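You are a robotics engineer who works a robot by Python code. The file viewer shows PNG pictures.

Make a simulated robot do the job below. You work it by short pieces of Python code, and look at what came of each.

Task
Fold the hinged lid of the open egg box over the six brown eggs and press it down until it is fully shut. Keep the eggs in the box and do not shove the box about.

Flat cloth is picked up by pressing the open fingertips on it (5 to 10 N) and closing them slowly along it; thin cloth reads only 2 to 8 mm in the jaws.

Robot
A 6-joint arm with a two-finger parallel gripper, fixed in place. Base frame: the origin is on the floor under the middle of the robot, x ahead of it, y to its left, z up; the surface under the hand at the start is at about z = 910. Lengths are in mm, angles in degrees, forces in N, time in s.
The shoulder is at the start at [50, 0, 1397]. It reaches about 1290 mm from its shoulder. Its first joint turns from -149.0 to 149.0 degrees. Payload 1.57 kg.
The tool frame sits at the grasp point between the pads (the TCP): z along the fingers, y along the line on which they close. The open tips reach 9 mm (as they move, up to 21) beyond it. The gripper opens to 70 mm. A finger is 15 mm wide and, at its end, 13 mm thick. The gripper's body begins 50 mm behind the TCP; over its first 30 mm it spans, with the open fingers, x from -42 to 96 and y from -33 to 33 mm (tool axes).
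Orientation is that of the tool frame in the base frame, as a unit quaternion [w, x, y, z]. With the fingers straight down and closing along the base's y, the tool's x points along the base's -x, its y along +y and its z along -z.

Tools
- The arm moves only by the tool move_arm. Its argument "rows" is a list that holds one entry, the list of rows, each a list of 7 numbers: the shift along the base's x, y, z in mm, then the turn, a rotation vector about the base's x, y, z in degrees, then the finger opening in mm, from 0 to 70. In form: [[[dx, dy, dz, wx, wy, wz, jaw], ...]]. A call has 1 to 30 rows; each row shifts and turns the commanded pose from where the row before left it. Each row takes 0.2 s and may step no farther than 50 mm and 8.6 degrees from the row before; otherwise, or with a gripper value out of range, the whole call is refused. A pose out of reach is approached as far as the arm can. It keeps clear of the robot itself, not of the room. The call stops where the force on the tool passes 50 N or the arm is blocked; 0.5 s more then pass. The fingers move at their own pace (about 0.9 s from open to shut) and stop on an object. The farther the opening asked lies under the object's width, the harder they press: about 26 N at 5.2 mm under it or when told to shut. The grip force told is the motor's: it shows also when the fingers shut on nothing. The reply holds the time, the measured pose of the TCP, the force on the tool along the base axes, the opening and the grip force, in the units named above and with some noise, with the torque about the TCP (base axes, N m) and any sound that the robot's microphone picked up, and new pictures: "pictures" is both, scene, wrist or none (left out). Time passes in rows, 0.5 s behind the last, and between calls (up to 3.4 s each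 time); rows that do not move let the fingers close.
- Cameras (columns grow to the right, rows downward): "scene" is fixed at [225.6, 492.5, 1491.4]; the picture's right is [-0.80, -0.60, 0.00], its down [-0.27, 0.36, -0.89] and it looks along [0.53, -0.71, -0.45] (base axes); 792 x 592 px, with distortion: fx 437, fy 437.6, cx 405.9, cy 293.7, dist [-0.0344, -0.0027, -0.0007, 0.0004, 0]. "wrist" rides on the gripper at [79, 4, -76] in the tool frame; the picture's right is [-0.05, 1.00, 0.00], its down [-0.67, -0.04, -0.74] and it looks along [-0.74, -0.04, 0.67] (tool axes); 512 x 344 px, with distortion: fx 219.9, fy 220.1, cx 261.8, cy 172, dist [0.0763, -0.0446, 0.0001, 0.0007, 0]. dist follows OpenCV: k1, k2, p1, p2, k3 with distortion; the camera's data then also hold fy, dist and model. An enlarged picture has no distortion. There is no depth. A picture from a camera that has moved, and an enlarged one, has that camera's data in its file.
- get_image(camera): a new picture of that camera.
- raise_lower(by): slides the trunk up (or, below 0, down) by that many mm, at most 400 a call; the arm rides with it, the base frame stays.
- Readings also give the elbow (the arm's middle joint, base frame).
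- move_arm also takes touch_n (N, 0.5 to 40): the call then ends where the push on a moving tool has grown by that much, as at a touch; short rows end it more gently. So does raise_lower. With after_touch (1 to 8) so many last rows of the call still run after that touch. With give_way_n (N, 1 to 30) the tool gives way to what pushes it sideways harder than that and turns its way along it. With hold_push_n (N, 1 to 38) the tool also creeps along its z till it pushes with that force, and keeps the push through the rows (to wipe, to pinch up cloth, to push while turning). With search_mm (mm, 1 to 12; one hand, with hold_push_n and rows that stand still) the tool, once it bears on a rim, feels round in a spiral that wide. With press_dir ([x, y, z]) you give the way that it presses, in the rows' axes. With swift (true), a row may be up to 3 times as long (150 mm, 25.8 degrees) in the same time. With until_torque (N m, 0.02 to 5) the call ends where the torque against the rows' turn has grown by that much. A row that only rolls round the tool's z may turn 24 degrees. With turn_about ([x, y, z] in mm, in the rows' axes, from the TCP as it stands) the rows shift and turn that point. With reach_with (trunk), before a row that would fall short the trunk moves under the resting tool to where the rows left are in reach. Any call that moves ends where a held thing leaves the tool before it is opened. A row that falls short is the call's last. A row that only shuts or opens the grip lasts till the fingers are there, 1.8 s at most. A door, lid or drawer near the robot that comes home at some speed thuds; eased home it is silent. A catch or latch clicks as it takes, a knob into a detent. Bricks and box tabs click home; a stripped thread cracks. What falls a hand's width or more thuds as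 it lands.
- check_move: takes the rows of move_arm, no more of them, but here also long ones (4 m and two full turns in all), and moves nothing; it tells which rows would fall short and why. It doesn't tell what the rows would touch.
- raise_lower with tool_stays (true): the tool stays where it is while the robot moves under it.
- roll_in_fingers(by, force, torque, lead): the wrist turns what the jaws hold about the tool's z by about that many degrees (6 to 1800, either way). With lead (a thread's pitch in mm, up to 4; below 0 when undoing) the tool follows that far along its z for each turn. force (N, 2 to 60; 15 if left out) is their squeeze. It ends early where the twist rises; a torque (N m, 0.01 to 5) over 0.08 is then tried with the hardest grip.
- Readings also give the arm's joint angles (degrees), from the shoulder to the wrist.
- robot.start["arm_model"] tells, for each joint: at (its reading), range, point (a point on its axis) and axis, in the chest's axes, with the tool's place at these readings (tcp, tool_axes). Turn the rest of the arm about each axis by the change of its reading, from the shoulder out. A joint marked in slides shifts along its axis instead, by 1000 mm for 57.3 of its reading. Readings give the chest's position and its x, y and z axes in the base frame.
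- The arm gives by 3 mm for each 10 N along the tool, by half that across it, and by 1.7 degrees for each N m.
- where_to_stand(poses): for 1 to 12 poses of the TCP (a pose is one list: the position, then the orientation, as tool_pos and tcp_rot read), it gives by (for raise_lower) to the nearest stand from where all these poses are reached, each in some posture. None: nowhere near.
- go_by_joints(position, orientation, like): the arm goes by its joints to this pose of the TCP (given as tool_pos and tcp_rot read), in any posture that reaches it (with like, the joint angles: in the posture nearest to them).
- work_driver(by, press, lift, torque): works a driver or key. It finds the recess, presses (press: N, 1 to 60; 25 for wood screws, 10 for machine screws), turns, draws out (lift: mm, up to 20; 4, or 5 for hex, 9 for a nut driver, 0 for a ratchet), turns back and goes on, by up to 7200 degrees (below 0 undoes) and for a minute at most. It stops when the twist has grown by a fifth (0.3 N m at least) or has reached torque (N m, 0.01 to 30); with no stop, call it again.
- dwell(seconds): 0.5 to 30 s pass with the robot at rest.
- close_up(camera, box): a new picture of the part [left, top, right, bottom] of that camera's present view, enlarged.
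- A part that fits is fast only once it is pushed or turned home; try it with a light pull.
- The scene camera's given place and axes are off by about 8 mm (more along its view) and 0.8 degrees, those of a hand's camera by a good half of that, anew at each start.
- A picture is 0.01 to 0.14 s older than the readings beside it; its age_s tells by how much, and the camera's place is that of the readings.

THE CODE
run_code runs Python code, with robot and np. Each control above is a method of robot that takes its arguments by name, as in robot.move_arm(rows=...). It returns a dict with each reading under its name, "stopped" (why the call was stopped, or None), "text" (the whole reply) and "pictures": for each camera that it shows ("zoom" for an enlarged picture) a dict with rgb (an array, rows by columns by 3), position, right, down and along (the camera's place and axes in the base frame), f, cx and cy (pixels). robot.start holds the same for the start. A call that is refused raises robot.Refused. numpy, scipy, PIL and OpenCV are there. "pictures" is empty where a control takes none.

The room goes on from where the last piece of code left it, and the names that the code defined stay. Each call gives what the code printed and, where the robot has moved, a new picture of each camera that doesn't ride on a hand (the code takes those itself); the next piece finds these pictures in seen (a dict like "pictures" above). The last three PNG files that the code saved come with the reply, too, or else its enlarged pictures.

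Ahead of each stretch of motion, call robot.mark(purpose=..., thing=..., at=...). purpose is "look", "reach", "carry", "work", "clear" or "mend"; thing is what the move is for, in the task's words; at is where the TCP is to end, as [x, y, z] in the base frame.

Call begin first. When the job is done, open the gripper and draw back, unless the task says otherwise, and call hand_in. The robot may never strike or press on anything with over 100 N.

Request:
begin()

```text
The code runs in /workdir/runs/start0.
clock: 0.0
tool_pos: [622.4, -206.4, 1209.8]
tcp_rot: [0.0, -0.001, 1.0, 0.0]
wrist_force: [0.3, -0.4, 0.0]
moment: [0.0, -0.01, 0.0]
width: 69.6
grasp_force: 0.1
joint angles: [19.9, 0.0, 4.4, 3.0, 0.0, -90.0, -19.9]
elbow: [531.7, -170.7, 1395.6]
trunk travel left (down, up): [-892.0, 78.0]
chest position: [-0.8, -0.5, 1395.8]
chest axes: [[1.0, 0.0, -0.0001], [0.0, 1.0, 0.0], [0.0001, 0.0, 1.0]]
at 0 s; pictures: scene
```

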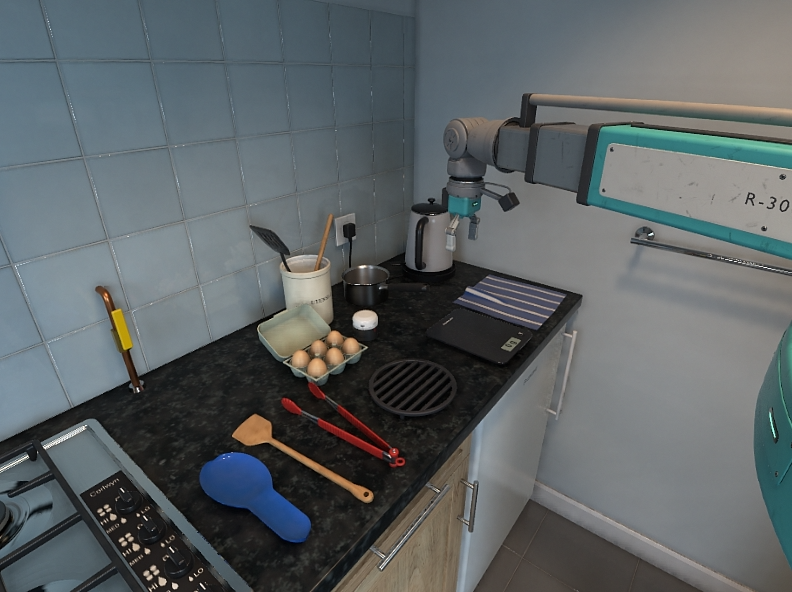

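```python
from PIL import Image
import json
print({k:v for k,v in robot.start.items() if k!='pictures'})
z=robot.close_up(camera='scene', box=[240,280,390,400])
zp=z['pictures']['zoom']; print({k:v for k,v in zp.items() if k!='rgb'}, zp['rgb'].shape)
Image.fromarray(zp['rgb']).save('z0.png')
w=robot.get_image(camera='wrist')
wp=w['pictures']['wrist']; print({k:v for k,v in wp.items() if k!='rgb'})
Image.fromarray(wp['rgb']).resize((1024,688),Image.LANCZOS).save('w0.png')
sp=robot.start['pictures']['scene']; print({k:v for k,v in sp.items() if k!='rgb'})
```

```text
{'stopped': None, 'text': 'clock: 0.0\ntool_pos: [622.4, -206.4, 1209.8]\ntcp_rot: [0.0, -0.001, 1.0, 0.0]\nwrist_force: [0.3, -0.4, 0.0]\nmoment: [0.0, -0.01, 0.0]\nwidth: 69.6\ngrasp_force: 0.1\njoint angles: [19.9, 0.0, 4.4, 3.0, 0.0, -90.0, -19.9]\nelbow: [531.7, -170.7, 1395.6]\ntrunk travel left (down, up): [-892.0, 78.0]\nchest position: [-0.8, -0.5, 1395.8]\nchest axes: [[1.0, 0.0, -0.0001], [0.0, 1.0, 0.0], [0.0001, 0.0, 1.0]]', 'clock': 0.0, 'tool_pos': [622.4, -206.4, 1209.8], 'tcp_rot': [0.0, -0.001, 1.0, 0.0], 'wrist_force': [0.3, -0.4, 0.0], 'moment': [0.0, -0.01, 0.0], 'width': 69.6, 'grasp_force': 0.1, 'joint angles': [19.9, 0.0, 4.4, 3.0, 0.0, -90.0, -19.9], 'elbow': [531.7, -170.7, 1395.6], 'trunk travel left (down, up)': [-892.0, 78.0], 'chest position': [-0.8, -0.5, 1395.8], 'chest axes': [[1.0, 0.0, -0.0001], [0.0, 1.0, 0.0], [0.0001, 0.0, 1.0]], 'arm_model': {'at': [19.93, 0.0, 4.43, 2.95, 0.0, -90.0, -19.93], 'range': [[-147.0, 147.0], [0.0, 0.0], [0.0, 18.0], [0.0, 18.0], [-164.0, 164.0], [-115.0, 115.0], [-172.0, 172.0]], 'point': [[49.9, 0.0, -109.8], [49.9, 0.0, 0.2], [461.0, -149.1, 0.2], [528.3, -173.5, 0.2], [528.3, -173.5, 0.2], [622.3, -207.6, 0.2], [622.3, -207.6, -64.8]], 'axis':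 [[0.0001, 0.0, -1.0], [0.0, 0.0, 0.0], [0.9401, -0.3409, 0.0001], [0.9401, -0.3409, 0.0001], [0.9401, -0.3409, 0.0001], [-0.3409, -0.9401, 0.0], [0.0001, -0.0001, -1.0]], 'slides': [False, False, True, True, False, False, False], 'tcp': [622.3, -207.6, -185.9], 'tool_axes': [[-1.0, 0.0001, -0.0001], [0.0, 1.0, -0.0001], [0.0001, -0.0001, -1.0]]}}
{'position': array([ 225.6,  492.5, 1491.4]), 'right': array([-0.8003, -0.5996,  0.    ]), 'down': array([-0.271 ,  0.3617, -0.8921]), 'along': array([ 0.5349, -0.7139, -0.4519]), 'f': 2126.1, 'cx': 841.4, 'cy': 66.7, 'age_s': 0.132} (588, 792, 3)
{'position': array([ 543.4, -203.7, 1286.5]), 'right': array([ 0.0531,  0.9986, -0.0014]), 'down': array([ 0.6653, -0.0343,  0.7458]), 'along': array([ 0.7448, -0.0404, -0.6661]), 'f': 219.9, 'cx': 261.8, 'cy': 172.0, 'fy': 220.1, 'dist': array([ 0.0763, -0.0446,  0.0001,  0.0007,  0.    ]), 'model': 'radial', 'age_s': 0.129}
{'position': array([ 225.6,  492.5, 1491.4]), 'right': array([-0.8003, -0.5996,  0.    ]), 'down': array([-0.271 ,  0.3617, -0.8921]), 'along': array([ 0.5349, -0.7139, -0.4519]), 'f': 437.0, 'cx': 405.9, 'cy': 293.7, 'fy': 437.6, 'dist': array([-0.0344, -0.0027, -0.0007,  0.0004,  0.    ]), 'model': 'radial', 'age_s': 0.132}
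at 0 s; pictures: z0.png, w0.png
```

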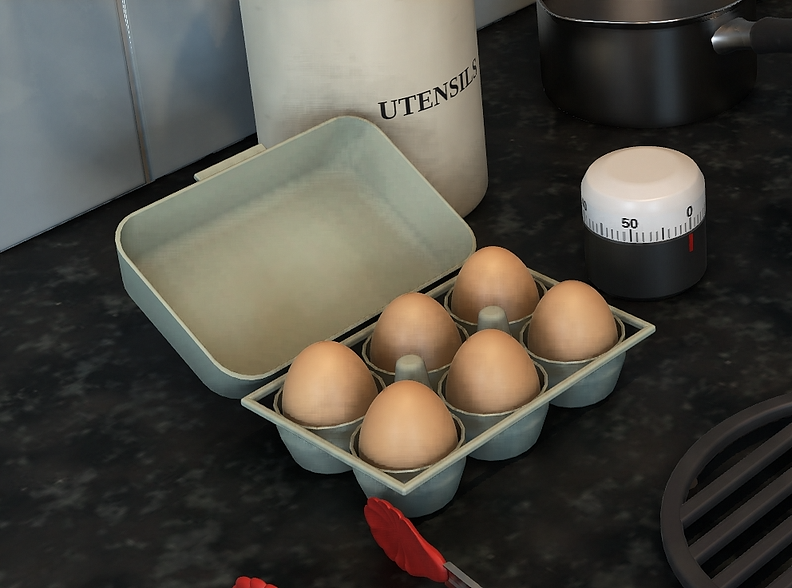

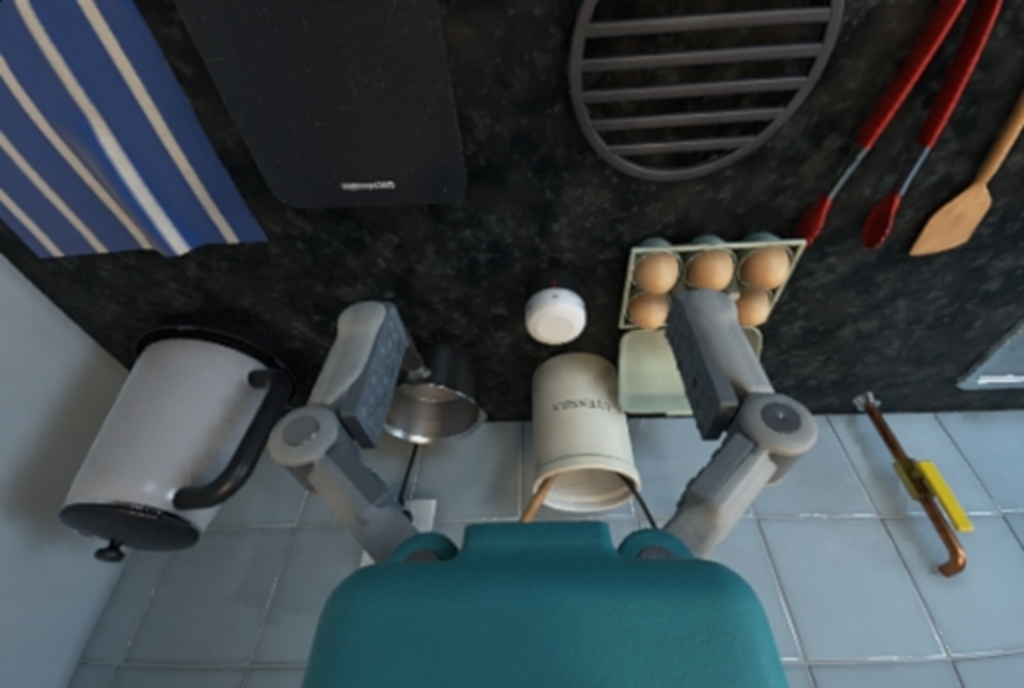

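```python
z1=robot.close_up(camera='wrist', box=[295,105,415,225])['pictures']['zoom']
print({k:v for k,v in z1.items() if k!='rgb'}, z1['rgb'].shape)
Image.fromarray(z1['rgb']).save('z1.png')
z2=robot.close_up(camera='scene', box=[220,190,420,400])['pictures']['zoom']
print({k:v for k,v in z2.items() if k!='rgb'}, z2['rgb'].shape)
Image.fromarray(z2['rgb']).save('z2.png')
z3=robot.close_up(camera='scene', box=[420,150,540,270])['pictures']['zoom']
Image.fromarray(z3['rgb']).save('z3.png')
```

```text
{'position': array([ 543.4, -203.7, 1286.5]), 'right': array([ 0.0531,  0.9986, -0.0014]), 'down': array([ 0.6653, -0.0343,  0.7458]), 'along': array([ 0.7448, -0.0404, -0.6661]), 'f': 638.2, 'cx': -8.3, 'cy': 192.7, 'age_s': 0.129} (346, 512, 3)
{'position': array([ 225.6,  492.5, 1491.4]), 'right': array([-0.8003, -0.5996,  0.    ]), 'down': array([-0.271 ,  0.3617, -0.8921]), 'along': array([ 0.5349, -0.7139, -0.4519]), 'f': 1213.8, 'cx': 637.0, 'cy': 289.7, 'age_s': 0.132} (588, 792, 3)
at 0 s; pictures: z1.png, z2.png, z3.png
```

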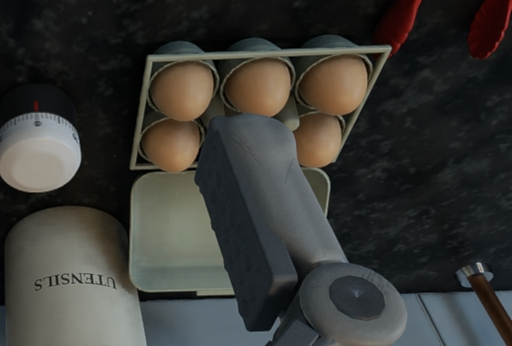

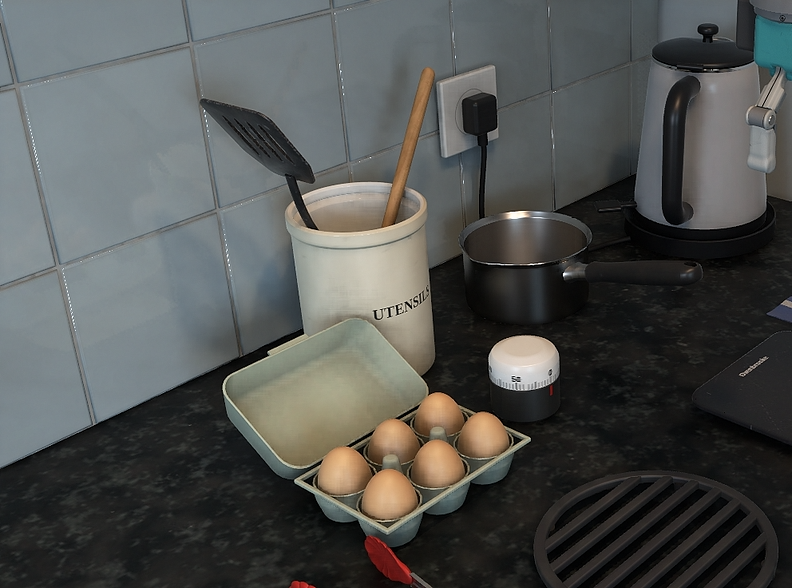

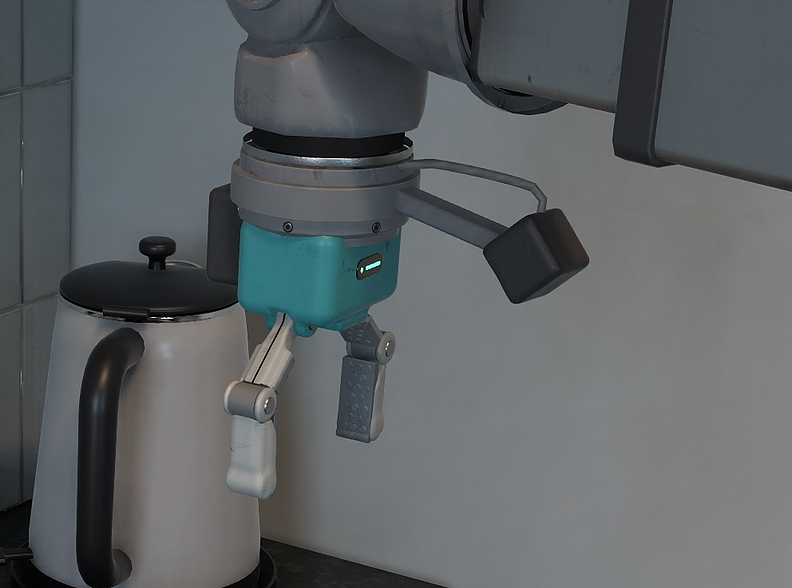

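```python
def ray(p,uv):
    d=p['along']+p['right']*(uv[0]-p['cx'])/p['f']+p['down']*(uv[1]-p['cy'])/p.get('fy',p['f'])
    return np.array(p['position'],float), d/np.linalg.norm(d)
def tri(*obs):
    A=np.zeros((3,3));b=np.zeros(3);R=[]
    for p,uv in obs:
        o,d=ray(p,uv);M=np.eye(3)-np.outer(d,d);A+=M;b+=M@o;R.append((o,M))
    x=np.linalg.solve(A,b)
    return x.round(1),[round(float(np.linalg.norm(M@(x-o))),1) for o,M in R]
def onz(p,uv,z):
    o,d=ray(p,uv);return (o+d*(z-o[2])/d[2]).round(1)
def proj(p,X):
    v=np.array(X,float)-p['position'];return np.array([p['cx']+p['f']*(v@p['right'])/(v@p['along']),p['cy']+p['f']*(v@p['down'])/(v@p['along'])])
print('front -y',tri((zp,(655,328)),(z1,(147,55))))
print('front +y',tri((zp,(404,490)),(z1,(391,46))))
print('timer top',tri((zp,(643,168)),(z1,(35,165))))
print('egg f -y',tri((zp,(573,325)),(z1,(182,88))))
print('egg f +y',tri((zp,(408,428)),(z1,(333,82))))
print('tab -y',tri((zp,(262,145)),(z1,(197,294))))
for z in (940,945,950,955):
    print(z,[onz(zp,uv,z) for uv in [(242,401),(404,489),(655,327)]],[onz(z1,uv,z) for uv in [(130,168),(147,55),(391,46)]])
Image.fromarray(z1['rgb']).resize((1536,1038),Image.LANCZOS).save('z1b.png')
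z4=robot.close_up(camera='scene', box=[250,295,340,370])['pictures']['zoom']
Image.fromarray(z4['rgb']).save('z4.png');print({k:v for k,v in z4.items() if k!='rgb'})
```

```text
front -y (array([ 795.2, -117.1,  938.9]), [5.1, 5.1])
front +y (array([795.7,  37.7, 941.3]), [4.2, 4.2])
timer top (array([ 865.8, -191.1,  967. ]), [4.7, 4.7])
egg f -y (array([821.2, -90.9, 943.6]), [4.2, 4.2])
egg f +y (array([822.4,   9.6, 943.6]), [3.4, 3.4])
tab -y (array([992.6, -60.2, 996.9]), [4.9, 4.9])
940 [array([894.1,  38.1, 940. ]), array([791.6,  37.9, 940. ]), array([ 787.6, -113.9,  940. ])] [array([ 907.5, -115.3,  940. ]), array([ 800.6, -115.8,  940. ]), array([801.7,  41.1, 940. ])]
945 [array([888. ,  42.2, 945. ]), array([786.4,  42. , 945. ]), array([ 782.5, -108.4,  945. ])] [array([ 902.2, -116.6,  945. ]), array([ 796.9, -117. ,  945. ]), array([798. ,  37.5, 945. ])]
950 [array([882. ,  46.4, 950. ]), array([781.3,  46.1, 950. ]), array([ 777.4, -102.9,  950. ])] [array([ 897. , -117.9,  950. ]), array([ 793.2, -118.3,  950. ]), array([794.3,  34. , 950. ])]
955 [array([875.9,  50.5, 955. ]), array([776.2,  50.2, 955. ]), array([772.3, -97.4, 955. ])] [array([ 891.7, -119.2,  955. ]), array([ 789.5, -119.6,  955. ]), array([790.6,  30.5, 955. ])]
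{'position': array([ 225.6,  492.5, 1491.4]), 'right': array([-0.8003, -0.5996,  0.    ]), 'down': array([-0.271 ,  0.3617, -0.8921]), 'along': array([ 0.5349, -0.7139, -0.4519]), 'f': 3406.2, 'cx': 1264.4, 'cy': -10.3, 'age_s': 0.132}
at 0 s; pictures: z1b.png, z4.png
```

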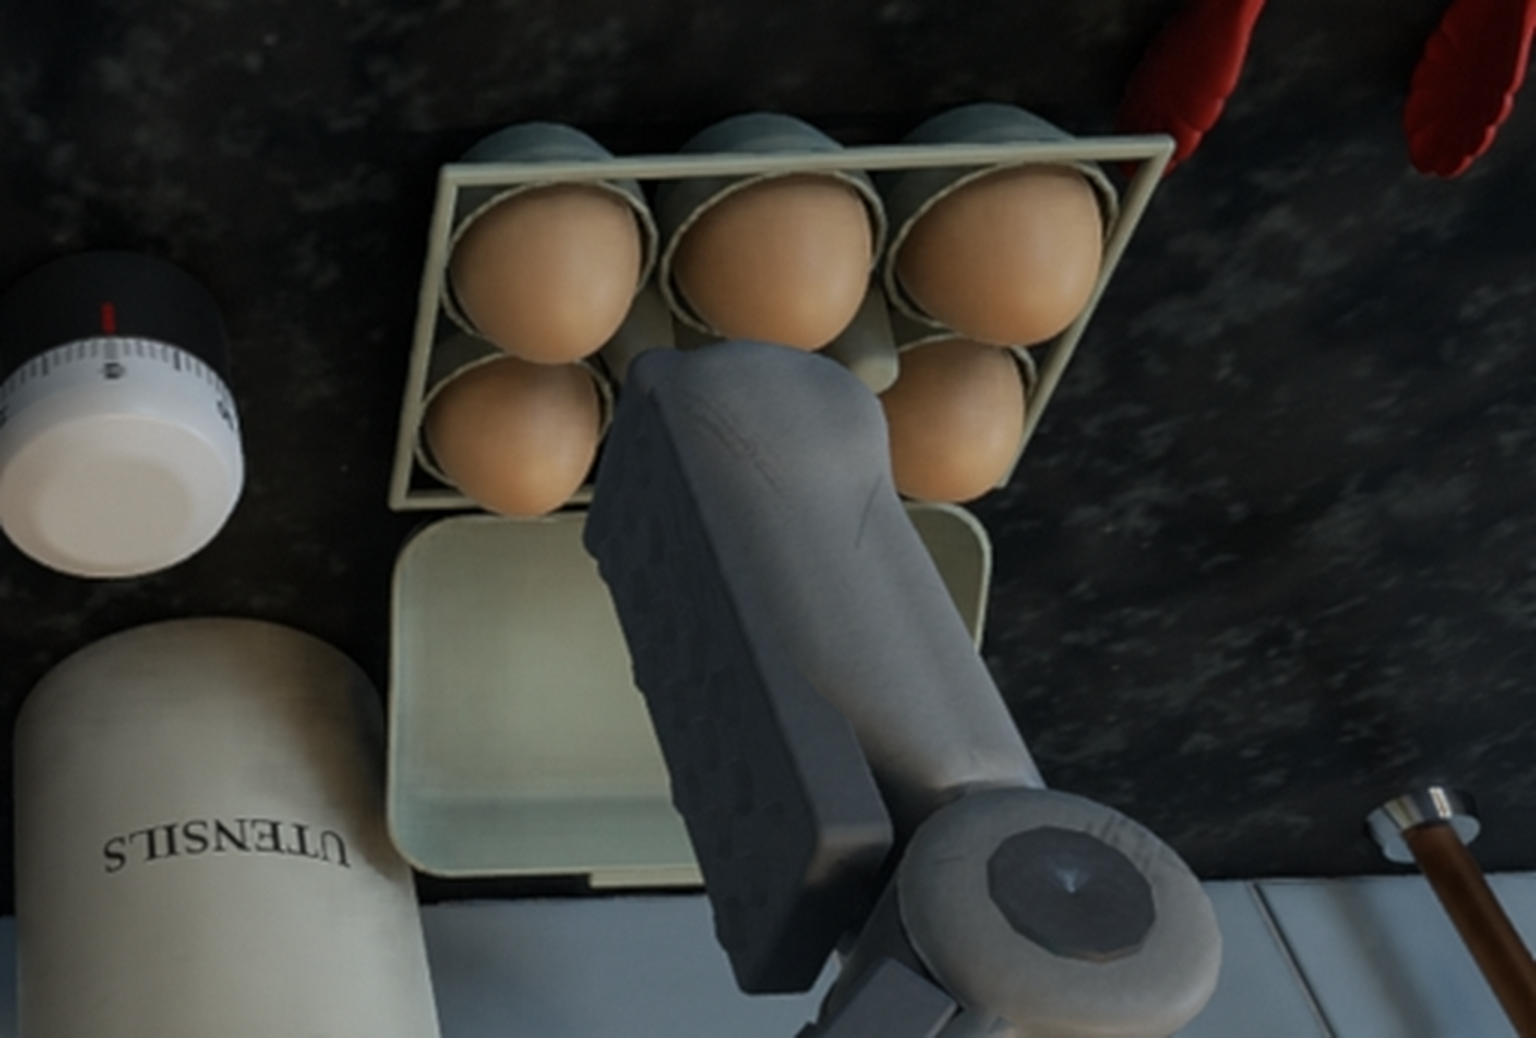

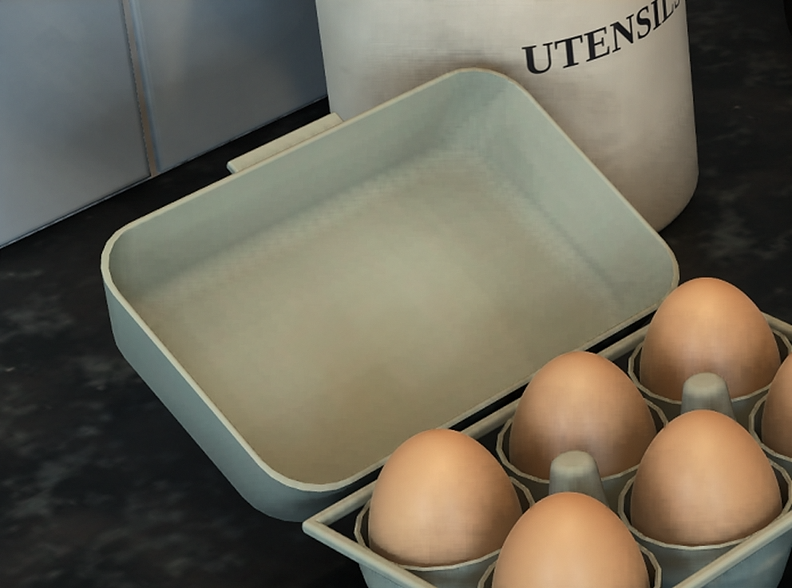

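```python
print('wall base wrist',[onz(z1,(u/3,v/3),910) for u,v in [(430,902),(700,893),(1200,880),(1500,872)]])
print('wall base scene',[onz(z2,uv,910) for uv in [(0,468),(240,357),(300,331),(600,190)]])
z5=robot.close_up(camera='wrist', box=[245,165,385,300])['pictures']['zoom']
Image.fromarray(z5['rgb']).resize((1024,692),Image.LANCZOS).save('z5.png');print({k:v for k,v in z5.items() if k!='rgb'})
z6=robot.close_up(camera='scene', box=[70,270,230,410])['pictures']['zoom']
Image.fromarray(z6['rgb']).save('z6.png');print({k:v for k,v in z6.items() if k!='rgb'})
z7=robot.close_up(camera='scene', box=[280,325,375,395])['pictures']['zoom']
Image.fromarray(z7['rgb']).save('z7.png');print({k:v for k,v in z7.items() if k!='rgb'})
```

```text
wall base wrist [array([1149.7,  -70.6,  910. ]), array([1148.6,   26.1,  910. ]), array([1149. ,  202.7,  910. ]), array([1149.1,  307. ,  910. ])]
wall base scene [array([1138.3,  147.3,  910. ]), array([1132. ,  -84.7,  910. ]), array([1127.2, -152.6,  910. ]), array([1118.6, -621.3,  910. ])]
{'position': array([ 543.4, -203.7, 1286.5]), 'right': array([ 0.0531,  0.9986, -0.0014]), 'down': array([ 0.6653, -0.0343,  0.7458]), 'along': array([ 0.7448, -0.0404, -0.6661]), 'f': 574.3, 'cx': 120.1, 'cy': 18.2, 'age_s': 0.129}
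{'position': array([ 225.6,  492.5, 1491.4]), 'right': array([-0.8003, -0.5996,  0.    ]), 'down': array([-0.271 ,  0.3617, -0.8921]), 'along': array([ 0.5349, -0.7139, -0.4519]), 'f': 1788.1, 'cx': 1464.1, 'cy': 98.3, 'age_s': 0.132}
{'position': array([ 225.6,  492.5, 1491.4]), 'right': array([-0.8003, -0.5996,  0.    ]), 'down': array([-0.271 ,  0.3617, -0.8921]), 'along': array([ 0.5349, -0.7139, -0.4519]), 'f': 3617.3, 'cx': 1048.2, 'cy': -256.9, 'age_s': 0.132}
at 0 s; pictures: z5.png, z6.png, z7.png
```

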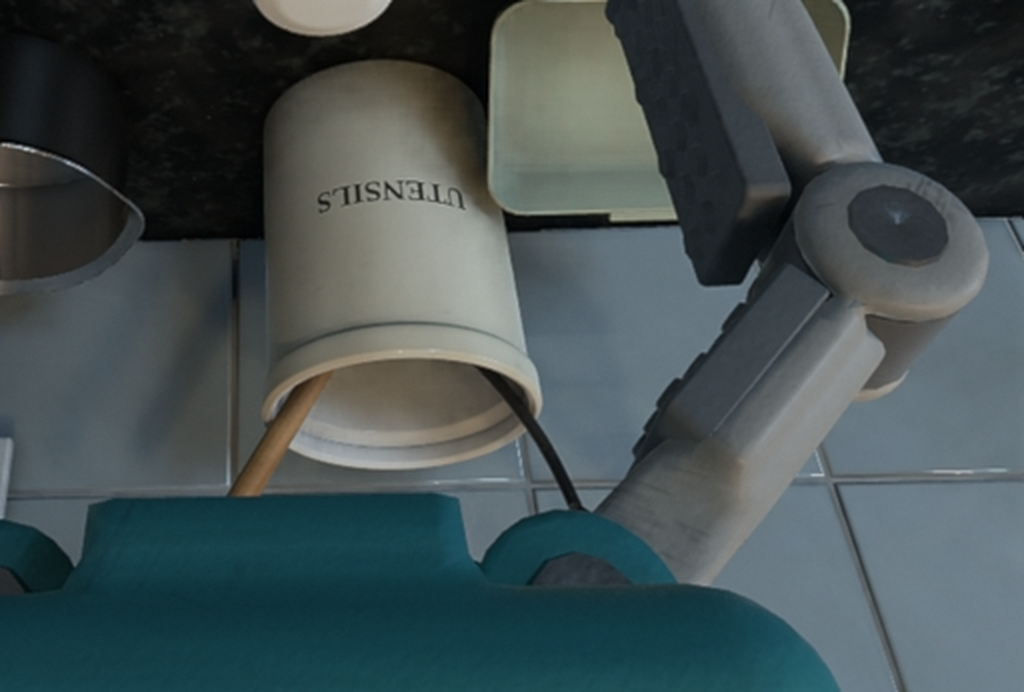

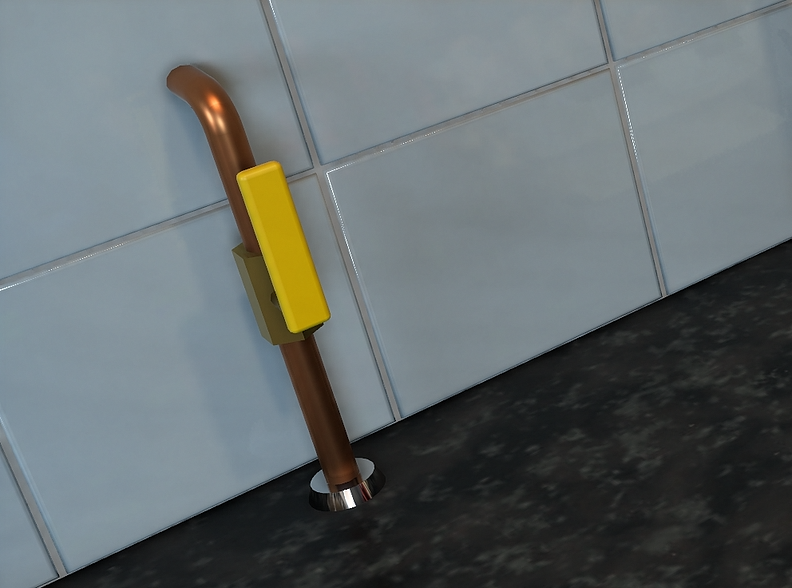

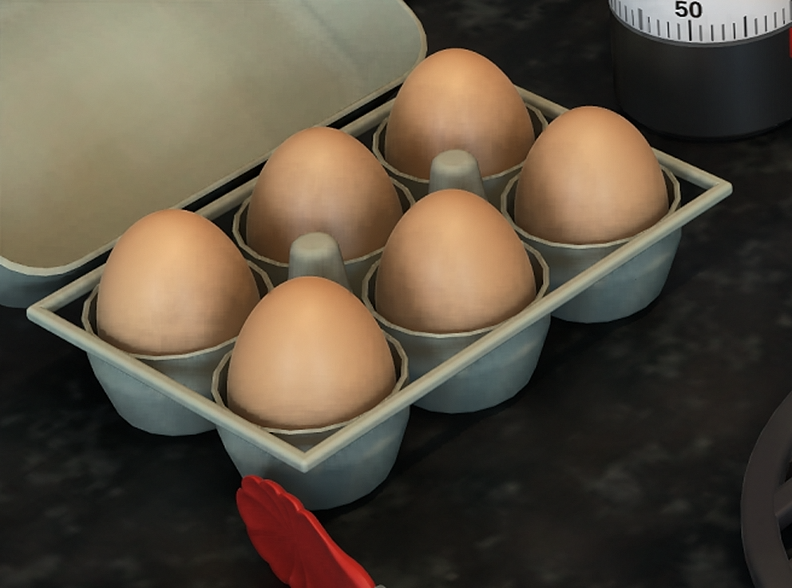

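```python
from scipy.spatial.transform import Rotation as Rot
from scipy.optimize import least_squares
def adj(p,c):
    q=dict(p);R=Rot.from_rotvec(np.radians(c[3:6])).as_matrix()
    q['position']=np.array(p['position'])+c[:3]
    for k in('right','down','along'):q[k]=R@p[k]
    return q
pairs=[((z7,(731,186)),(z1,(1175/3,139/3))) ,]
pairs=[((z7,(731,186)),(z1,(442/3,166/3))),((z7,(305,464)),(z1,(1174/3,140/3))),((z7,(28,311)),(z1,(1004/3,487/3))),
       ((zp,(643,168)),(z1,(108/3,505/3))),((z4,(336,114)),(z1,(590/3,886/3))),((zp,(690,211)),(z1,(114/3,371/3))),
       ((z6,(345,478)),(z1,(1424/3,832/3))),((z7,(313,243)),(z1,(878/3,378/3)))]
for a,b in pairs: print(tri(a,b))
# finger tips in scene
for y in (-41,41): print(proj(z3,[622.4,-206.4+y,1209.8-9]))
# spatula epipolar
for uv in [(316,229),(303,208),(290,177)]:
    print(uv,[tri((z2,uv),(z5,(u/2,v/2))) for u,v in [(490,375),(520,405),(545,445),(565,480),(577,508)]])
for uv in [(203,100),(265,117),(314,180),(270,170)]:
    o,d=ray(z2,uv);print(uv,[ (o+d*(x-o[0])/d[0]).round() for x in (980,1020,1060,1100)])
print('jar rim',tri((z2,(356,207)),(z5,(201,205))))
```

```text
(array([ 795.1, -117. ,  939.5]), [5.0, 5.0])
(array([795.6,  37.8, 941.5]), [4.5, 4.5])
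(array([899.4,  37.2, 942.4]), [5.0, 5.0])
(array([ 866.2, -190.5,  968.2]), [5.9, 5.9])
(array([993.1, -60.5, 997.3]), [5.3, 5.3])
(array([ 835.1, -188.8,  955.1]), [6.3, 6.3])
(array([1107.7,  256.8,  916.2]), [2.6, 2.6])
(array([846.6, -14.1, 956.9]), [5.0, 5.0])
[340.81167715 420.019607  ]
[234.33118734 477.25151418]
(316, 229) [(array([1034.4, -117.9, 1057.1]), [0.8, 0.8]), (array([1023.2, -108. , 1069.9]), [5.2, 5.2]), (array([1014.6, -100.5, 1083. ]), [12.8, 12.8]), (array([1007.4,  -94.8, 1093.7]), [19.0, 19.0]), (array([1002.9,  -91.6, 1101.4]), [23.9, 23.9])]
(303, 208) [(array([1044.1, -117.4, 1064.1]), [11.2, 11.2]), (array([1033.6, -107.6, 1076.4]), [5.0, 5.0]), (array([1026. , -100.2, 1089. ]), [2.8, 2.8]), (array([1019.5,  -94.6, 1099.4]), [9.3, 9.3]), (array([1015.6,  -91.5, 1106.9]), [14.3, 14.3])]
(290, 177) [(array([1049.4, -117. , 1077.6]), [25.7, 25.7]), (array([1040.3, -107.6, 1089. ]), [19.2, 19.2]), (array([1034.4, -100.6, 1100.7]), [11.2, 11.2]), (array([1029.3,  -95.2, 1110.4]), [4.5, 4.5]), (array([1026.4,  -92.2, 1117.5]), [0.6, 0.6])]
(203, 100) [array([ 980.,    7., 1218.]), array([1020.,  -19., 1204.]), array([1060.,  -45., 1189.]), array([1100.,  -71., 1175.])]
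(265, 117) [array([ 980.,  -43., 1192.]), array([1020.,  -72., 1176.]), array([1060., -100., 1160.]), array([1100., -129., 1144.])]
(314, 180) [array([ 980.,  -81., 1129.]), array([1020., -111., 1110.]), array([1060., -142., 1090.]), array([1100., -172., 1071.])]
(270, 170) [array([ 980.,  -41., 1150.]), array([1020.,  -69., 1132.]), array([1060.,  -98., 1114.]), array([1100., -126., 1095.])]
jar rim (array([1028.6, -158.6, 1070.3]), [3.6, 3.6])
at 0 s; pictures: none, as the robot has not moved
```

```python
import cv2
def lidpts(g,theta,w,inset=0,n=12):
    # rounded rectangle outline of the lid in base frame
    L,W,r,u0=g['L'],g['W'],g['r'],g['u0']
    P=[]
    for cu,cv,a0 in [(u0+L-r,W/2-r,0),(u0+r,W/2-r,90),(u0+r,-W/2+r,180),(u0+L-r,-W/2+r,270)]:
        for a in np.radians(np.linspace(a0,a0+90,n)):
            P.append((cu+(r-inset)*np.cos(a),cv+(r-inset)*np.sin(a),w))
    return lid2base(g,theta,np.array(P))
def box2base(g,P):
    R=Rot.from_euler('z',g['yaw'],degrees=True).as_matrix()
    return np.atleast_2d(P)@R.T+np.array([g['hx'],g['hy'],g['hz']])
def lid2base(g,theta,P):
    P=np.atleast_2d(P);t=np.radians(theta)
    return box2base(g,np.c_[-P[:,0]*np.cos(t)+P[:,2]*np.sin(t),P[:,1],P[:,0]*np.sin(t)+P[:,2]*np.cos(t)])
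def projs(p,X):
    v=np.atleast_2d(X)-p['position'];d=v@p['along']
    return np.c_[p['cx']+p['f']*(v@p['right'])/d,p['cy']+p['f']*(v@p['down'])/d]
def dpoly(Q,pt):
    A=Q;B=np.roll(Q,-1,0);d=B-A;t=np.clip(((pt-A)*d).sum(1)/np.maximum((d*d).sum(1),1e-9),0,1)
    e=pt-(A+d*t[:,None]);k=np.argmin((e*e).sum(1));return np.linalg.norm(e[k])*np.sign(d[k,0]*e[k,1]-d[k,1]*e[k,0])
keys=['hx','hy','hz','yaw','L','W','r','u0','D','th','TL','TW','tx','tz','tabu','tabw','ins']
g0=dict(hx=902,hy=-40,hz=943,yaw=0,L=103,W=153,r=18,u0=0.5,D=33,th=150,TL=104,TW=155,tx=-1,tz=-1,tabu=110,tabw=22,ins=0)
rim4=[(135,212),(200,184),(300,139),(400,95),(440,77),(470,68),(505,75),(530,97),(600,171),(668,245),(679,275),(108,285),(170,364),(243,456),(275,481),(320,491),(345,486),(101,262),(110,236),(480,412)]
bot4=[(122,354),(185,426),(250,500),(280,519)]
rim1=[(388,650),(387,800),(400,850),(440,876),(520,875),(580,872),(395,565),(425,526),(460,515),(950,504),(985,530),(992,570),(983,640)]
def resid(x,extra=None):
    cs,cw=x[:6],x[6:12];g=dict(zip(keys,x[12:]))
    S=lambda p:adj(p,cs);Wc=lambda p:adj(p,cw)
    r=list(cs/np.array([6,6,6,.6,.6,.6]))+list(cw/np.array([3,3,3,.35,.35,.35]))
    T=box2base(g,[[g['tx']-g['TL'],-g['TW']/2,g['tz']],[g['tx']-g['TL'],g['TW']/2,g['tz']],[g['tx'],g['TW']/2,g['tz']],[g['tx'],-g['TW']/2,g['tz']]])
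    r+=list(((projs(S(z7),T[:3])-[(732,187),(305,466),(27,312)])/2).ravel())
    r+=list(((projs(Wc(z1),T)-np.array([(441,165),(1175,139),(1005,488),(389,509)])/3)/.8).ravel())
    Q=projs(S(z4),lidpts(g,g['th'],0));r+=[dpoly(Q,np.array(p))/2 for p in rim4]
    Q=projs(S(z4),lidpts(g,g['th'],g['D'],g['ins']));r+=[dpoly(Q,np.array(p))/2 for p in bot4+[(115,341)]]
    Q=projs(Wc(z1),lidpts(g,g['th'],0));r+=[dpoly(Q,np.array(p)/3)/.8 for p in rim1]
    tb=lid2base(g,g['th'],[[g['tabu'],g['tabw'],1.5],[g['tabu'],-g['tabw'],1.5]])
    r+=list(((projs(S(z4),tb)-[(227,164),(336,113)])/3).ravel())
    r+=list(((projs(Wc(z1),tb[1])-np.array([590,887])/3)/1).ravel())
    for a,b in pairs[3:]:
        (o1,d1),(o2,d2)=ray(S(a[0]),a[1]),ray(Wc(b[0]),b[1]);n=np.cross(d1,d2);r.append((o1-o2)@n/np.linalg.norm(n)/1.5)
    def oz(p,uv,z=910):
        o,d=ray(p,uv);return o+d*(z-o[2])/d[2]
    wx=np.array([oz(Wc(z1),(u/3,v/3))[0] for u,v in [(430,902),(1500,872)]]+[oz(S(z2),uv)[0] for uv in [(0,468),(240,357),(600,190)]]+[oz(S(z6),(60,578))[0]])
    r+=list((wx-wx.mean())/3)
    tips=np.array([[622.4,-206.4-40,1201],[622.4,-206.4+40,1201]])
    r+=list(((projs(S(z3),tips)-[(359,438),(251,492)])/4).ravel())
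    r+=[(g['u0']-.5)/1,(g['tx']+1)/1.5,(g['tz']+1)/1.5,g['ins']/3]
    if extra is not None: return wx
    return np.array(r)
x0=np.r_[np.zeros(12),[g0[k] for k in keys]]
sol=least_squares(resid,x0);x=sol.x;g=dict(zip(keys,x[12:]));cs,cw=x[:6],x[6:12]
sd=np.sqrt(np.diag(np.linalg.inv(sol.jac.T@sol.jac)))
print(cs.round(2),cw.round(2),sol.cost);print({k:(round(v,1),round(s,1)) for (k,v),s in zip(g.items(),sd[12:])});print('wall',resid(x,1))
def overlay(p,c,theta,name,sc=1):
    im=cv2.resize(p['rgb'],None,fx=sc,fy=sc,interpolation=cv2.INTER_CUBIC).copy();q=adj(p,c) if c is not None else p
    for w,i,col in[(0,0,(255,0,0)),(g['D'],g['ins'],(0,255,255))]:
        cv2.polylines(im,[np.round(projs(q,lidpts(g,theta,w,i))*sc).astype(np.int32)],True,col,1,cv2.LINE_AA)
    T=box2base(g,[[g['tx']-g['TL'],-g['TW']/2,g['tz']],[g['tx']-g['TL'],g['TW']/2,g['tz']],[g['tx'],g['TW']/2,g['tz']],[g['tx'],-g['TW']/2,g['tz']]])
    cv2.polylines(im,[np.round(projs(q,T)*sc).astype(np.int32)],True,(255,255,0),1,cv2.LINE_AA)
    Image.fromarray(im).save(name)
overlay(zp,cs,g['th'],'o1.png');overlay(z1,cw,g['th'],'o2.png',2)
print(lid2base(g,g['th'],[[80,g['W']/2,g['D']],[g['L'],50,g['D']],[0,0,g['D']]]))
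```

```text
[ 3.15  1.68 -1.97 -0.68  0.05  0.4 ] [-1.61 -0.23 -1.41 -0.18  0.08 -0.2 ] 18.16702379325412
{'hx': (np.float64(904.6), np.float64(4.7)), 'hy': (np.float64(-41.1), np.float64(2.9)), 'hz': (np.float64(942.2), np.float64(3.8)), 'yaw': (np.float64(-0.2), np.float64(0.2)), 'L': (np.float64(104.2), np.float64(1.2)), 'W': (np.float64(154.0), np.float64(1.4)), 'r': (np.float64(20.2), np.float64(0.8)), 'u0': (np.float64(0.6), np.float64(0.8)), 'D': (np.float64(16.2), np.float64(3.9)), 'th': (np.float64(149.9), np.float64(0.5)), 'TL': (np.float64(105.8), np.float64(1.2)), 'TW': (np.float64(155.2), np.float64(1.4)), 'tx': (np.float64(-1.3), np.float64(0.9)), 'tz': (np.float64(-1.1), np.float64(0.7)), 'tabu': (np.float64(109.1), np.float64(1.6)), 'tabw': (np.float64(20.1), np.float64(0.6)), 'ins': (np.float64(0.4), np.float64(2.3))}
wall [1143.63304892 1142.50588192 1145.24731586 1144.97159706 1145.4138829
 1144.19957846]
[[ 982.12737474   35.68286186  968.34273035]
 [1002.9778303     8.60039258  980.49409977]
 [ 912.7339827   -41.15089244  928.16860818]]
at 0 s; pictures: o1.png, o2.png
```

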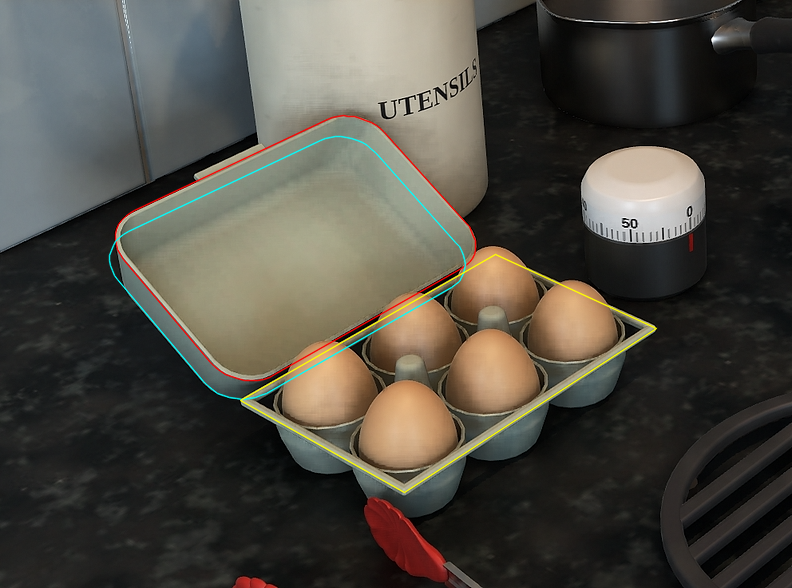

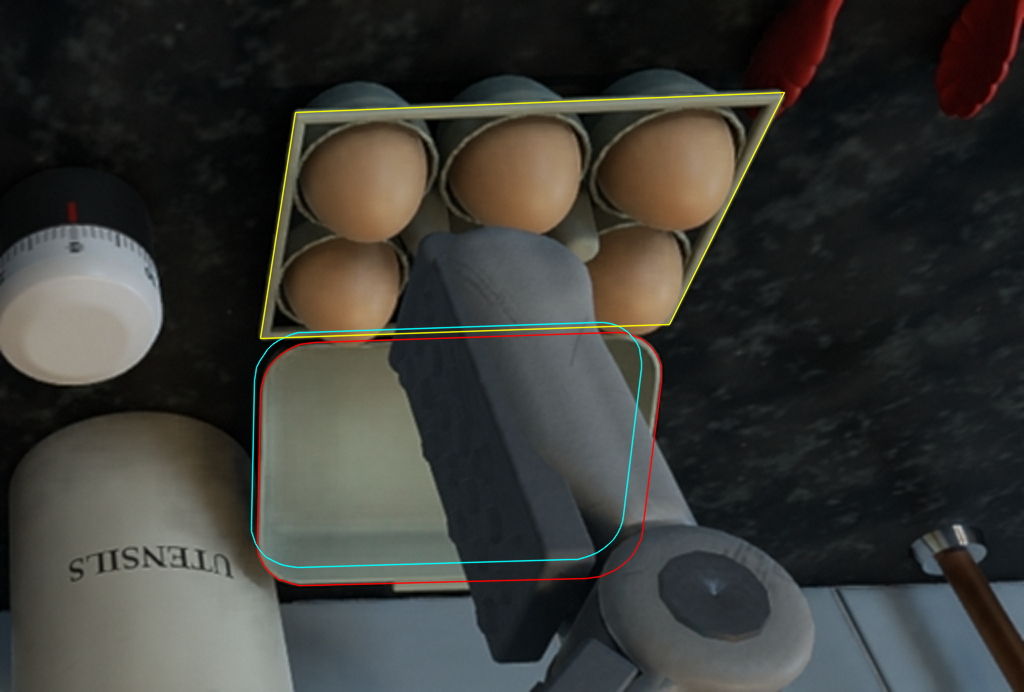

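```python
def resid2(x):
    r=resid(x);r[-1]=(x[-1]-8)/10;return r
x1=x.copy();x1[12+keys.index('D')]=33;x1[-1]=8
sol=least_squares(resid2,x1);x=sol.x;g=dict(zip(keys,map(float,x[12:])));cs,cw=x[:6],x[6:12]
sd=np.sqrt(np.diag(np.linalg.inv(sol.jac.T@sol.jac)))
print(cs.round(2),cw.round(2),sol.cost);print({k:(round(v,1),round(float(s),1)) for (k,v),s in zip(g.items(),sd[12:])})
overlay(z4,cs,g['th'],'o1.png');overlay(z1,cw,g['th'],'o2.png',2)
print(lid2base(g,g['th'],[[84,g['W']/2-g['ins'],g['D']],[g['L']-g['ins'],50,g['D']],[g['L'],50,0],[g['ins'],0,g['D']]]).round(1))
z8=robot.close_up(camera='scene', box=[425,105,535,260])['pictures']['zoom']
Image.fromarray(z8['rgb']).save('z8.png');print({k:v for k,v in z8.items() if k!='rgb'})
```

```text
[ 3.16  1.67 -1.99 -0.68  0.05  0.4 ] [-1.61 -0.26 -1.35 -0.17  0.09 -0.19] 18.255086600333495
{'hx': (904.5, 4.7), 'hy': (-41.1, 2.9), 'hz': (942.3, 3.8), 'yaw': (-0.2, 0.2), 'L': (104.3, 1.2), 'W': (154.1, 1.4), 'r': (20.4, 0.9), 'u0': (0.6, 0.8), 'D': (20.6, 6.1), 'th': (149.9, 0.5), 'TL': (105.8, 1.2), 'TW': (155.2, 1.4), 'tx': (-1.3, 0.9), 'tz': (-1.1, 0.7), 'tabu': (109.2, 1.6), 'tabw': (20.1, 0.6), 'ins': (3.0, 3.6)}
[[ 987.7   32.7  966.5]
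 [1002.7    8.6  975.2]
 [ 994.9    8.6  994.5]
 [ 917.4  -41.1  925.9]]
{'position': array([ 225.6,  492.5, 1491.4]), 'right': array([-0.8003, -0.5996,  0.    ]), 'down': array([-0.271 ,  0.3617, -0.8921]), 'along': array([ 0.5349, -0.7139, -0.4519]), 'f': 1642.1, 'cx': 115.4, 'cy': 714.1, 'age_s': 0.132}
at 0 s; pictures: o1.png, o2.png, z8.png
```

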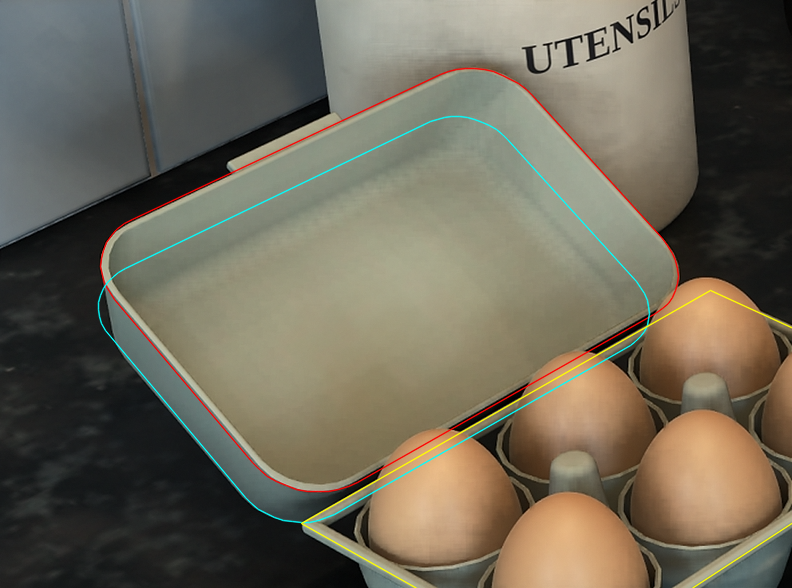

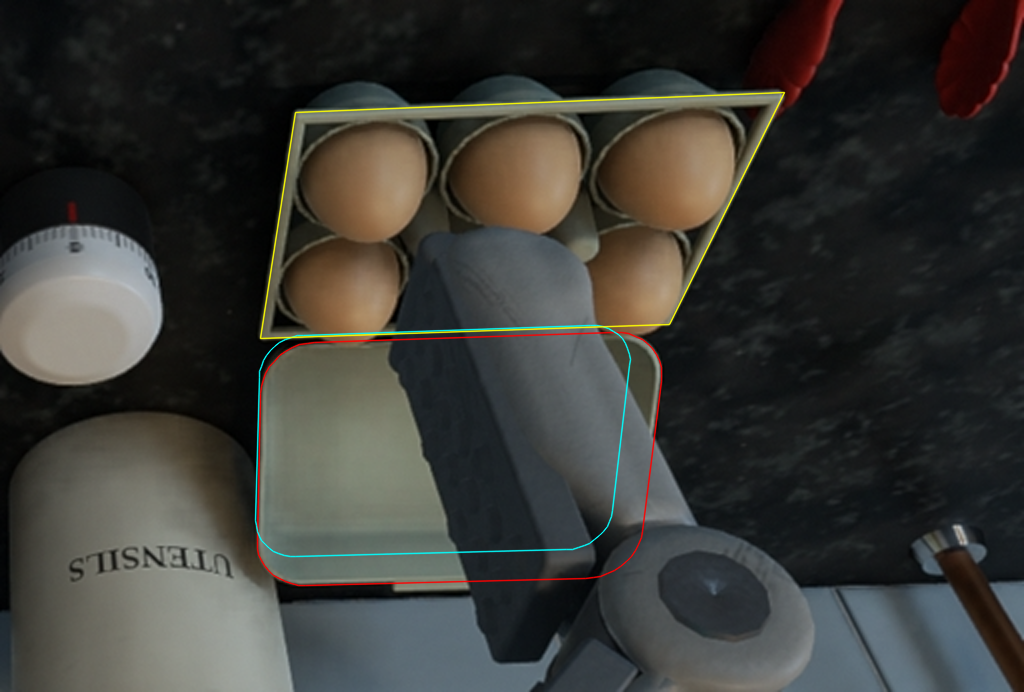

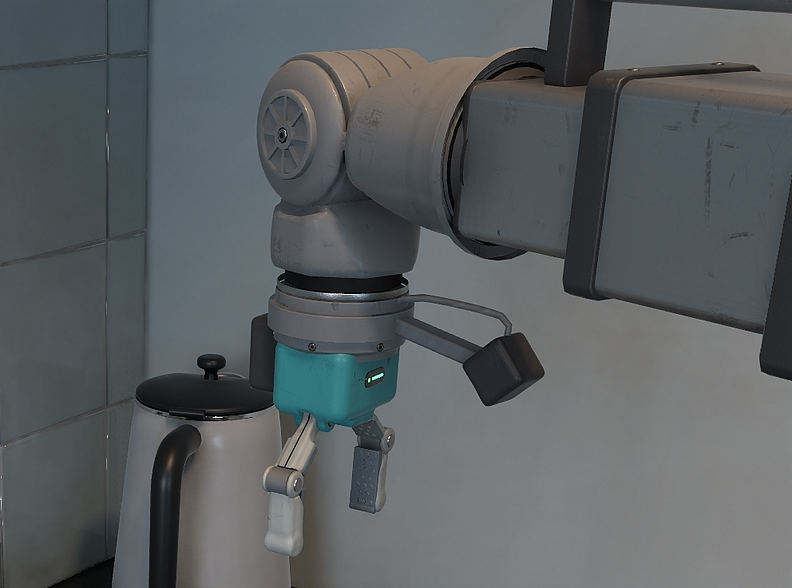

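```python
def lidpts(g,theta,w,inset=0,n=12):
    L,W,u0=g['L'],g['W'],g['u0'];r=g['r']+(g.get('rt',g['r'])-g['r'])*min(1,w/g['D'])
    P=[];i=inset
    for cu,cv,a0 in [(u0+L-r-i,W/2-r-i,0),(u0+r+i,W/2-r-i,90),(u0+r+i,-W/2+r+i,180),(u0+L-r-i,-W/2+r+i,270)]:
        for a in np.radians(np.linspace(a0,a0+90,n)):
            P.append((cu+r*np.cos(a),cv+r*np.sin(a),w))
    return lid2base(g,theta,np.array(P))
def r3(v):
    h=dict(g,D=v[0],ins=v[1],rt=v[2])
    Q=projs(adj(z4,cs),lidpts(h,h['th'],h['D'],h['ins']));r=[dpoly(Q,np.array(p))/2 for p in bot4+[(115,341)]]
    Q=projs(adj(z4,cs),lidpts(h,h['th'],h['D']-2,h['ins']+2));r+=[dpoly(Q,np.array(p))/6 for p in [(215,262),(300,222),(400,175),(520,200),(580,262)]]
    Q=projs(adj(z1,cw),lidpts(h,h['th'],h['D']-2,h['ins']+2));r+=[dpoly(Q,np.array(p)/3)/1.5 for p in [(500,795),(620,792)]]
    return r
s=least_squares(r3,[33,7,18]);print(s.x,s.cost);g.update(D=s.x[0],ins=s.x[1],rt=s.x[2]);overlay(z4,cs,g['th'],'o1.png')
z9=robot.close_up(camera='wrist', box=[400,190,512,300])['pictures']['zoom']
Image.fromarray(z9['rgb']).save('z9.png')
print(robot.check_move(rows=[[[378,281,-210,-48,0,0,0],[0,-35,-53,0,0,0,0]]])['text'])
print(robot.check_move(rows=[[[0,0,-30,0,0,0,0],[0,0,-30,0,0,0,0],[0,0,-30,0,0,0,0],[0,0,-100,0,0,0,0]]])['text'])
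```

```text
[30.41915497  8.33532752 14.1051012 ] 2.4151225614809557
would fall short: row 1, 2 (row 1: the arm can't take that pose from this posture; short by 513.0 mm and 48.0 degrees; no clear posture reaches the last pose from here; with reach_with the robot looks for a place from which the rows are in reach)
would fall short: row 1, 2, 3, 4 (row 1: the arm can't take that pose from this posture; short by 30.0 mm and 0.0 degrees; no clear posture reaches the last pose from here; with reach_with the robot looks for a place from which the rows are in reach)
at 0 s; pictures: scene, o1.png, z9.png
```

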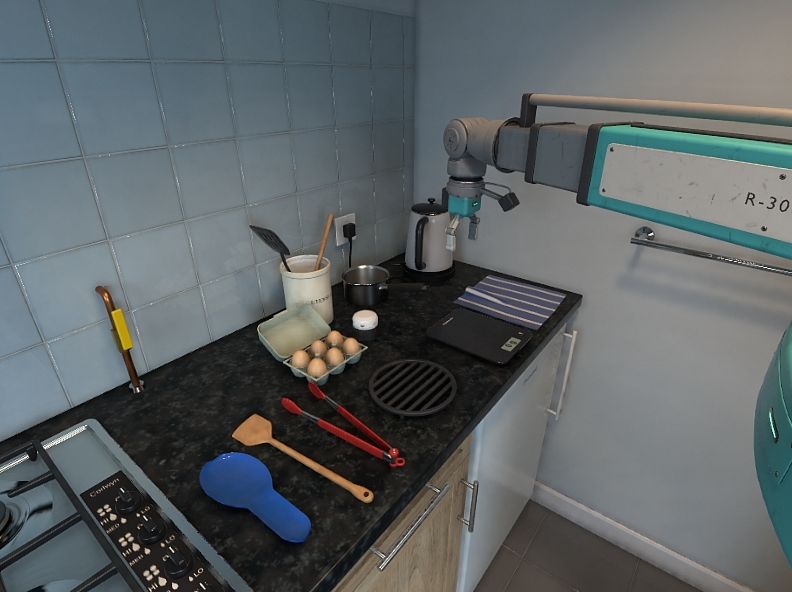

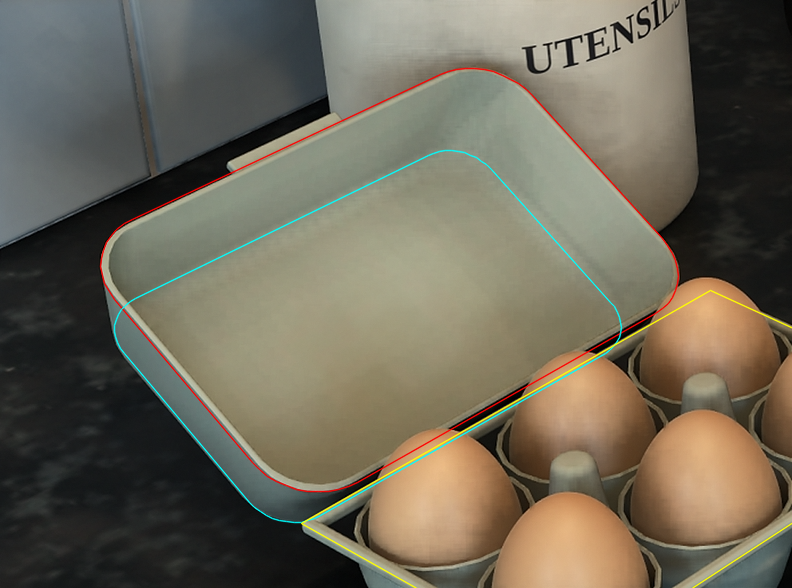

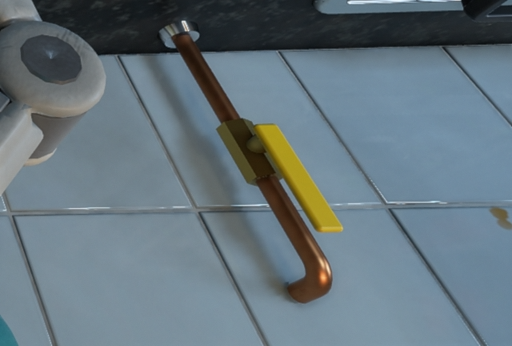

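```python
print('valve',tri((adj(z6,cs),(258,167)),(adj(z9,cw),(330,229))),tri((adj(z6,cs),(311,326)),(adj(z9,cw),(265,126))),tri((adj(z6,cs),(210,100)),(adj(z9,cw),(320,275))))
for rows in [[[100,0,0,0,0,0,70]],[[300,250,0,0,0,0,70]],[[0,0,-2,0,0,0,70]],[[0,0,-5,0,0,0,70]],[[0,0,-10,0,0,0,70]],[[0,0,-20,0,0,0,70]],[[0,0,20,0,0,0,70]],[[0,0,-5,0,0,0,70]]*12,[[30,0,-10,0,0,0,70]]*6,
   [[0,-186*np.sin(np.radians(20)),186*(1-np.cos(np.radians(20))),-20,0,0,70]]]:
    print(rows[0],len(rows),robot.check_move(rows=[rows])['text'])
R0=Rot.from_quat([0,1,0,0])
def quat(R):
    q=R.as_quat();return [float(q[3]),float(q[0]),float(q[1]),float(q[2])]
Rt=Rot.from_euler('x',-48,degrees=True)*R0
print(Rt.as_matrix().round(2))
for poses in [[[1000,40,947]+quat(Rt)],[[1000,40,947]+quat(Rt),[1000,40,967]+quat(Rt)],[[1000,40,947]+quat(Rt),[950,30,1040]+quat(Rt)],[[820,-40,995]+quat(R0)]]:
    try: print(robot.where_to_stand(poses=poses)['text'])
    except Exception as e: print(e)
```

```text
valve (array([1084.3,  258.3, 1100.1]), [1.0, 1.0]) (array([1083.4,  258.5, 1017.2]), [0.5, 0.5]) (array([1117.6,  258.8, 1122.7]), [1.8, 1.8])
[100, 0, 0, 0, 0, 0, 70] 1 every row is in reach
[300, 250, 0, 0, 0, 0, 70] 1 every row is in reach
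[0, 0, -2, 0, 0, 0, 70] 1 every row is in reach
[0, 0, -5, 0, 0, 0, 70] 1 would fall short: row 1 (row 1: the arm can't take that pose from this posture; short by 5.0 mm and 0.0 degrees; no clear posture reaches the last pose from here; with reach_with the robot looks for a place from which the rows are in reach)
[0, 0, -10, 0, 0, 0, 70] 1 would fall short: row 1 (row 1: the arm can't take that pose from this posture; short by 10.0 mm and 0.0 degrees; no clear posture reaches the last pose from here; with reach_with the robot looks for a place from which the rows are in reach)
[0, 0, -20, 0, 0, 0, 70] 1 would fall short: row 1 (row 1: the arm can't take that pose from this posture; short by 20.0 mm and 0.0 degrees; no clear posture reaches the last pose from here; with reach_with the robot looks for a place from which the rows are in reach)
[0, 0, 20, 0, 0, 0, 70] 1 would fall short: row 1 (row 1: the arm can't take that pose from this posture; short by 20.0 mm and 0.0 degrees; no clear posture reaches the last pose from here; with reach_with the robot looks for a place from which the rows are in reach)
[0, 0, -5, 0, 0, 0, 70] 12 would fall short: row 1, 2, 3, 4, 5, 6, 7, 8, 9, 10, 11, 12 (row 1: the arm can't take that pose from this posture; short by 5.0 mm and 0.0 degrees; no clear posture reaches the last pose from here; with reach_with the robot looks for a place from which the rows are in reach)
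[30, 0, -10, 0, 0, 0, 70] 6 would fall short: row 1, 2, 3, 4, 5, 6 (row 1: the arm can't take that pose from this posture; short by 28.0 mm and 0.0 degrees; no clear posture reaches the last pose from here; with reach_with the robot looks for a place from which the rows are in reach)
[0, np.float64(-63.61574665857438), np.float64(11.217172533821032), -20, 0, 0, 70] 1 would fall short: row 1 (row 1: the arm can't take that pose from this posture; short by 54.0 mm and 16.0 degrees; another posture of the arm reaches the last pose; with reach_with the robot looks for a place from which the rows are in reach)
[[-1.    0.    0.  ]
 [ 0.    0.67 -0.74]
 [-0.   -0.74 -0.67]]
by: None
by: None
by: None
by: None
at 0 s; pictures: scene
```

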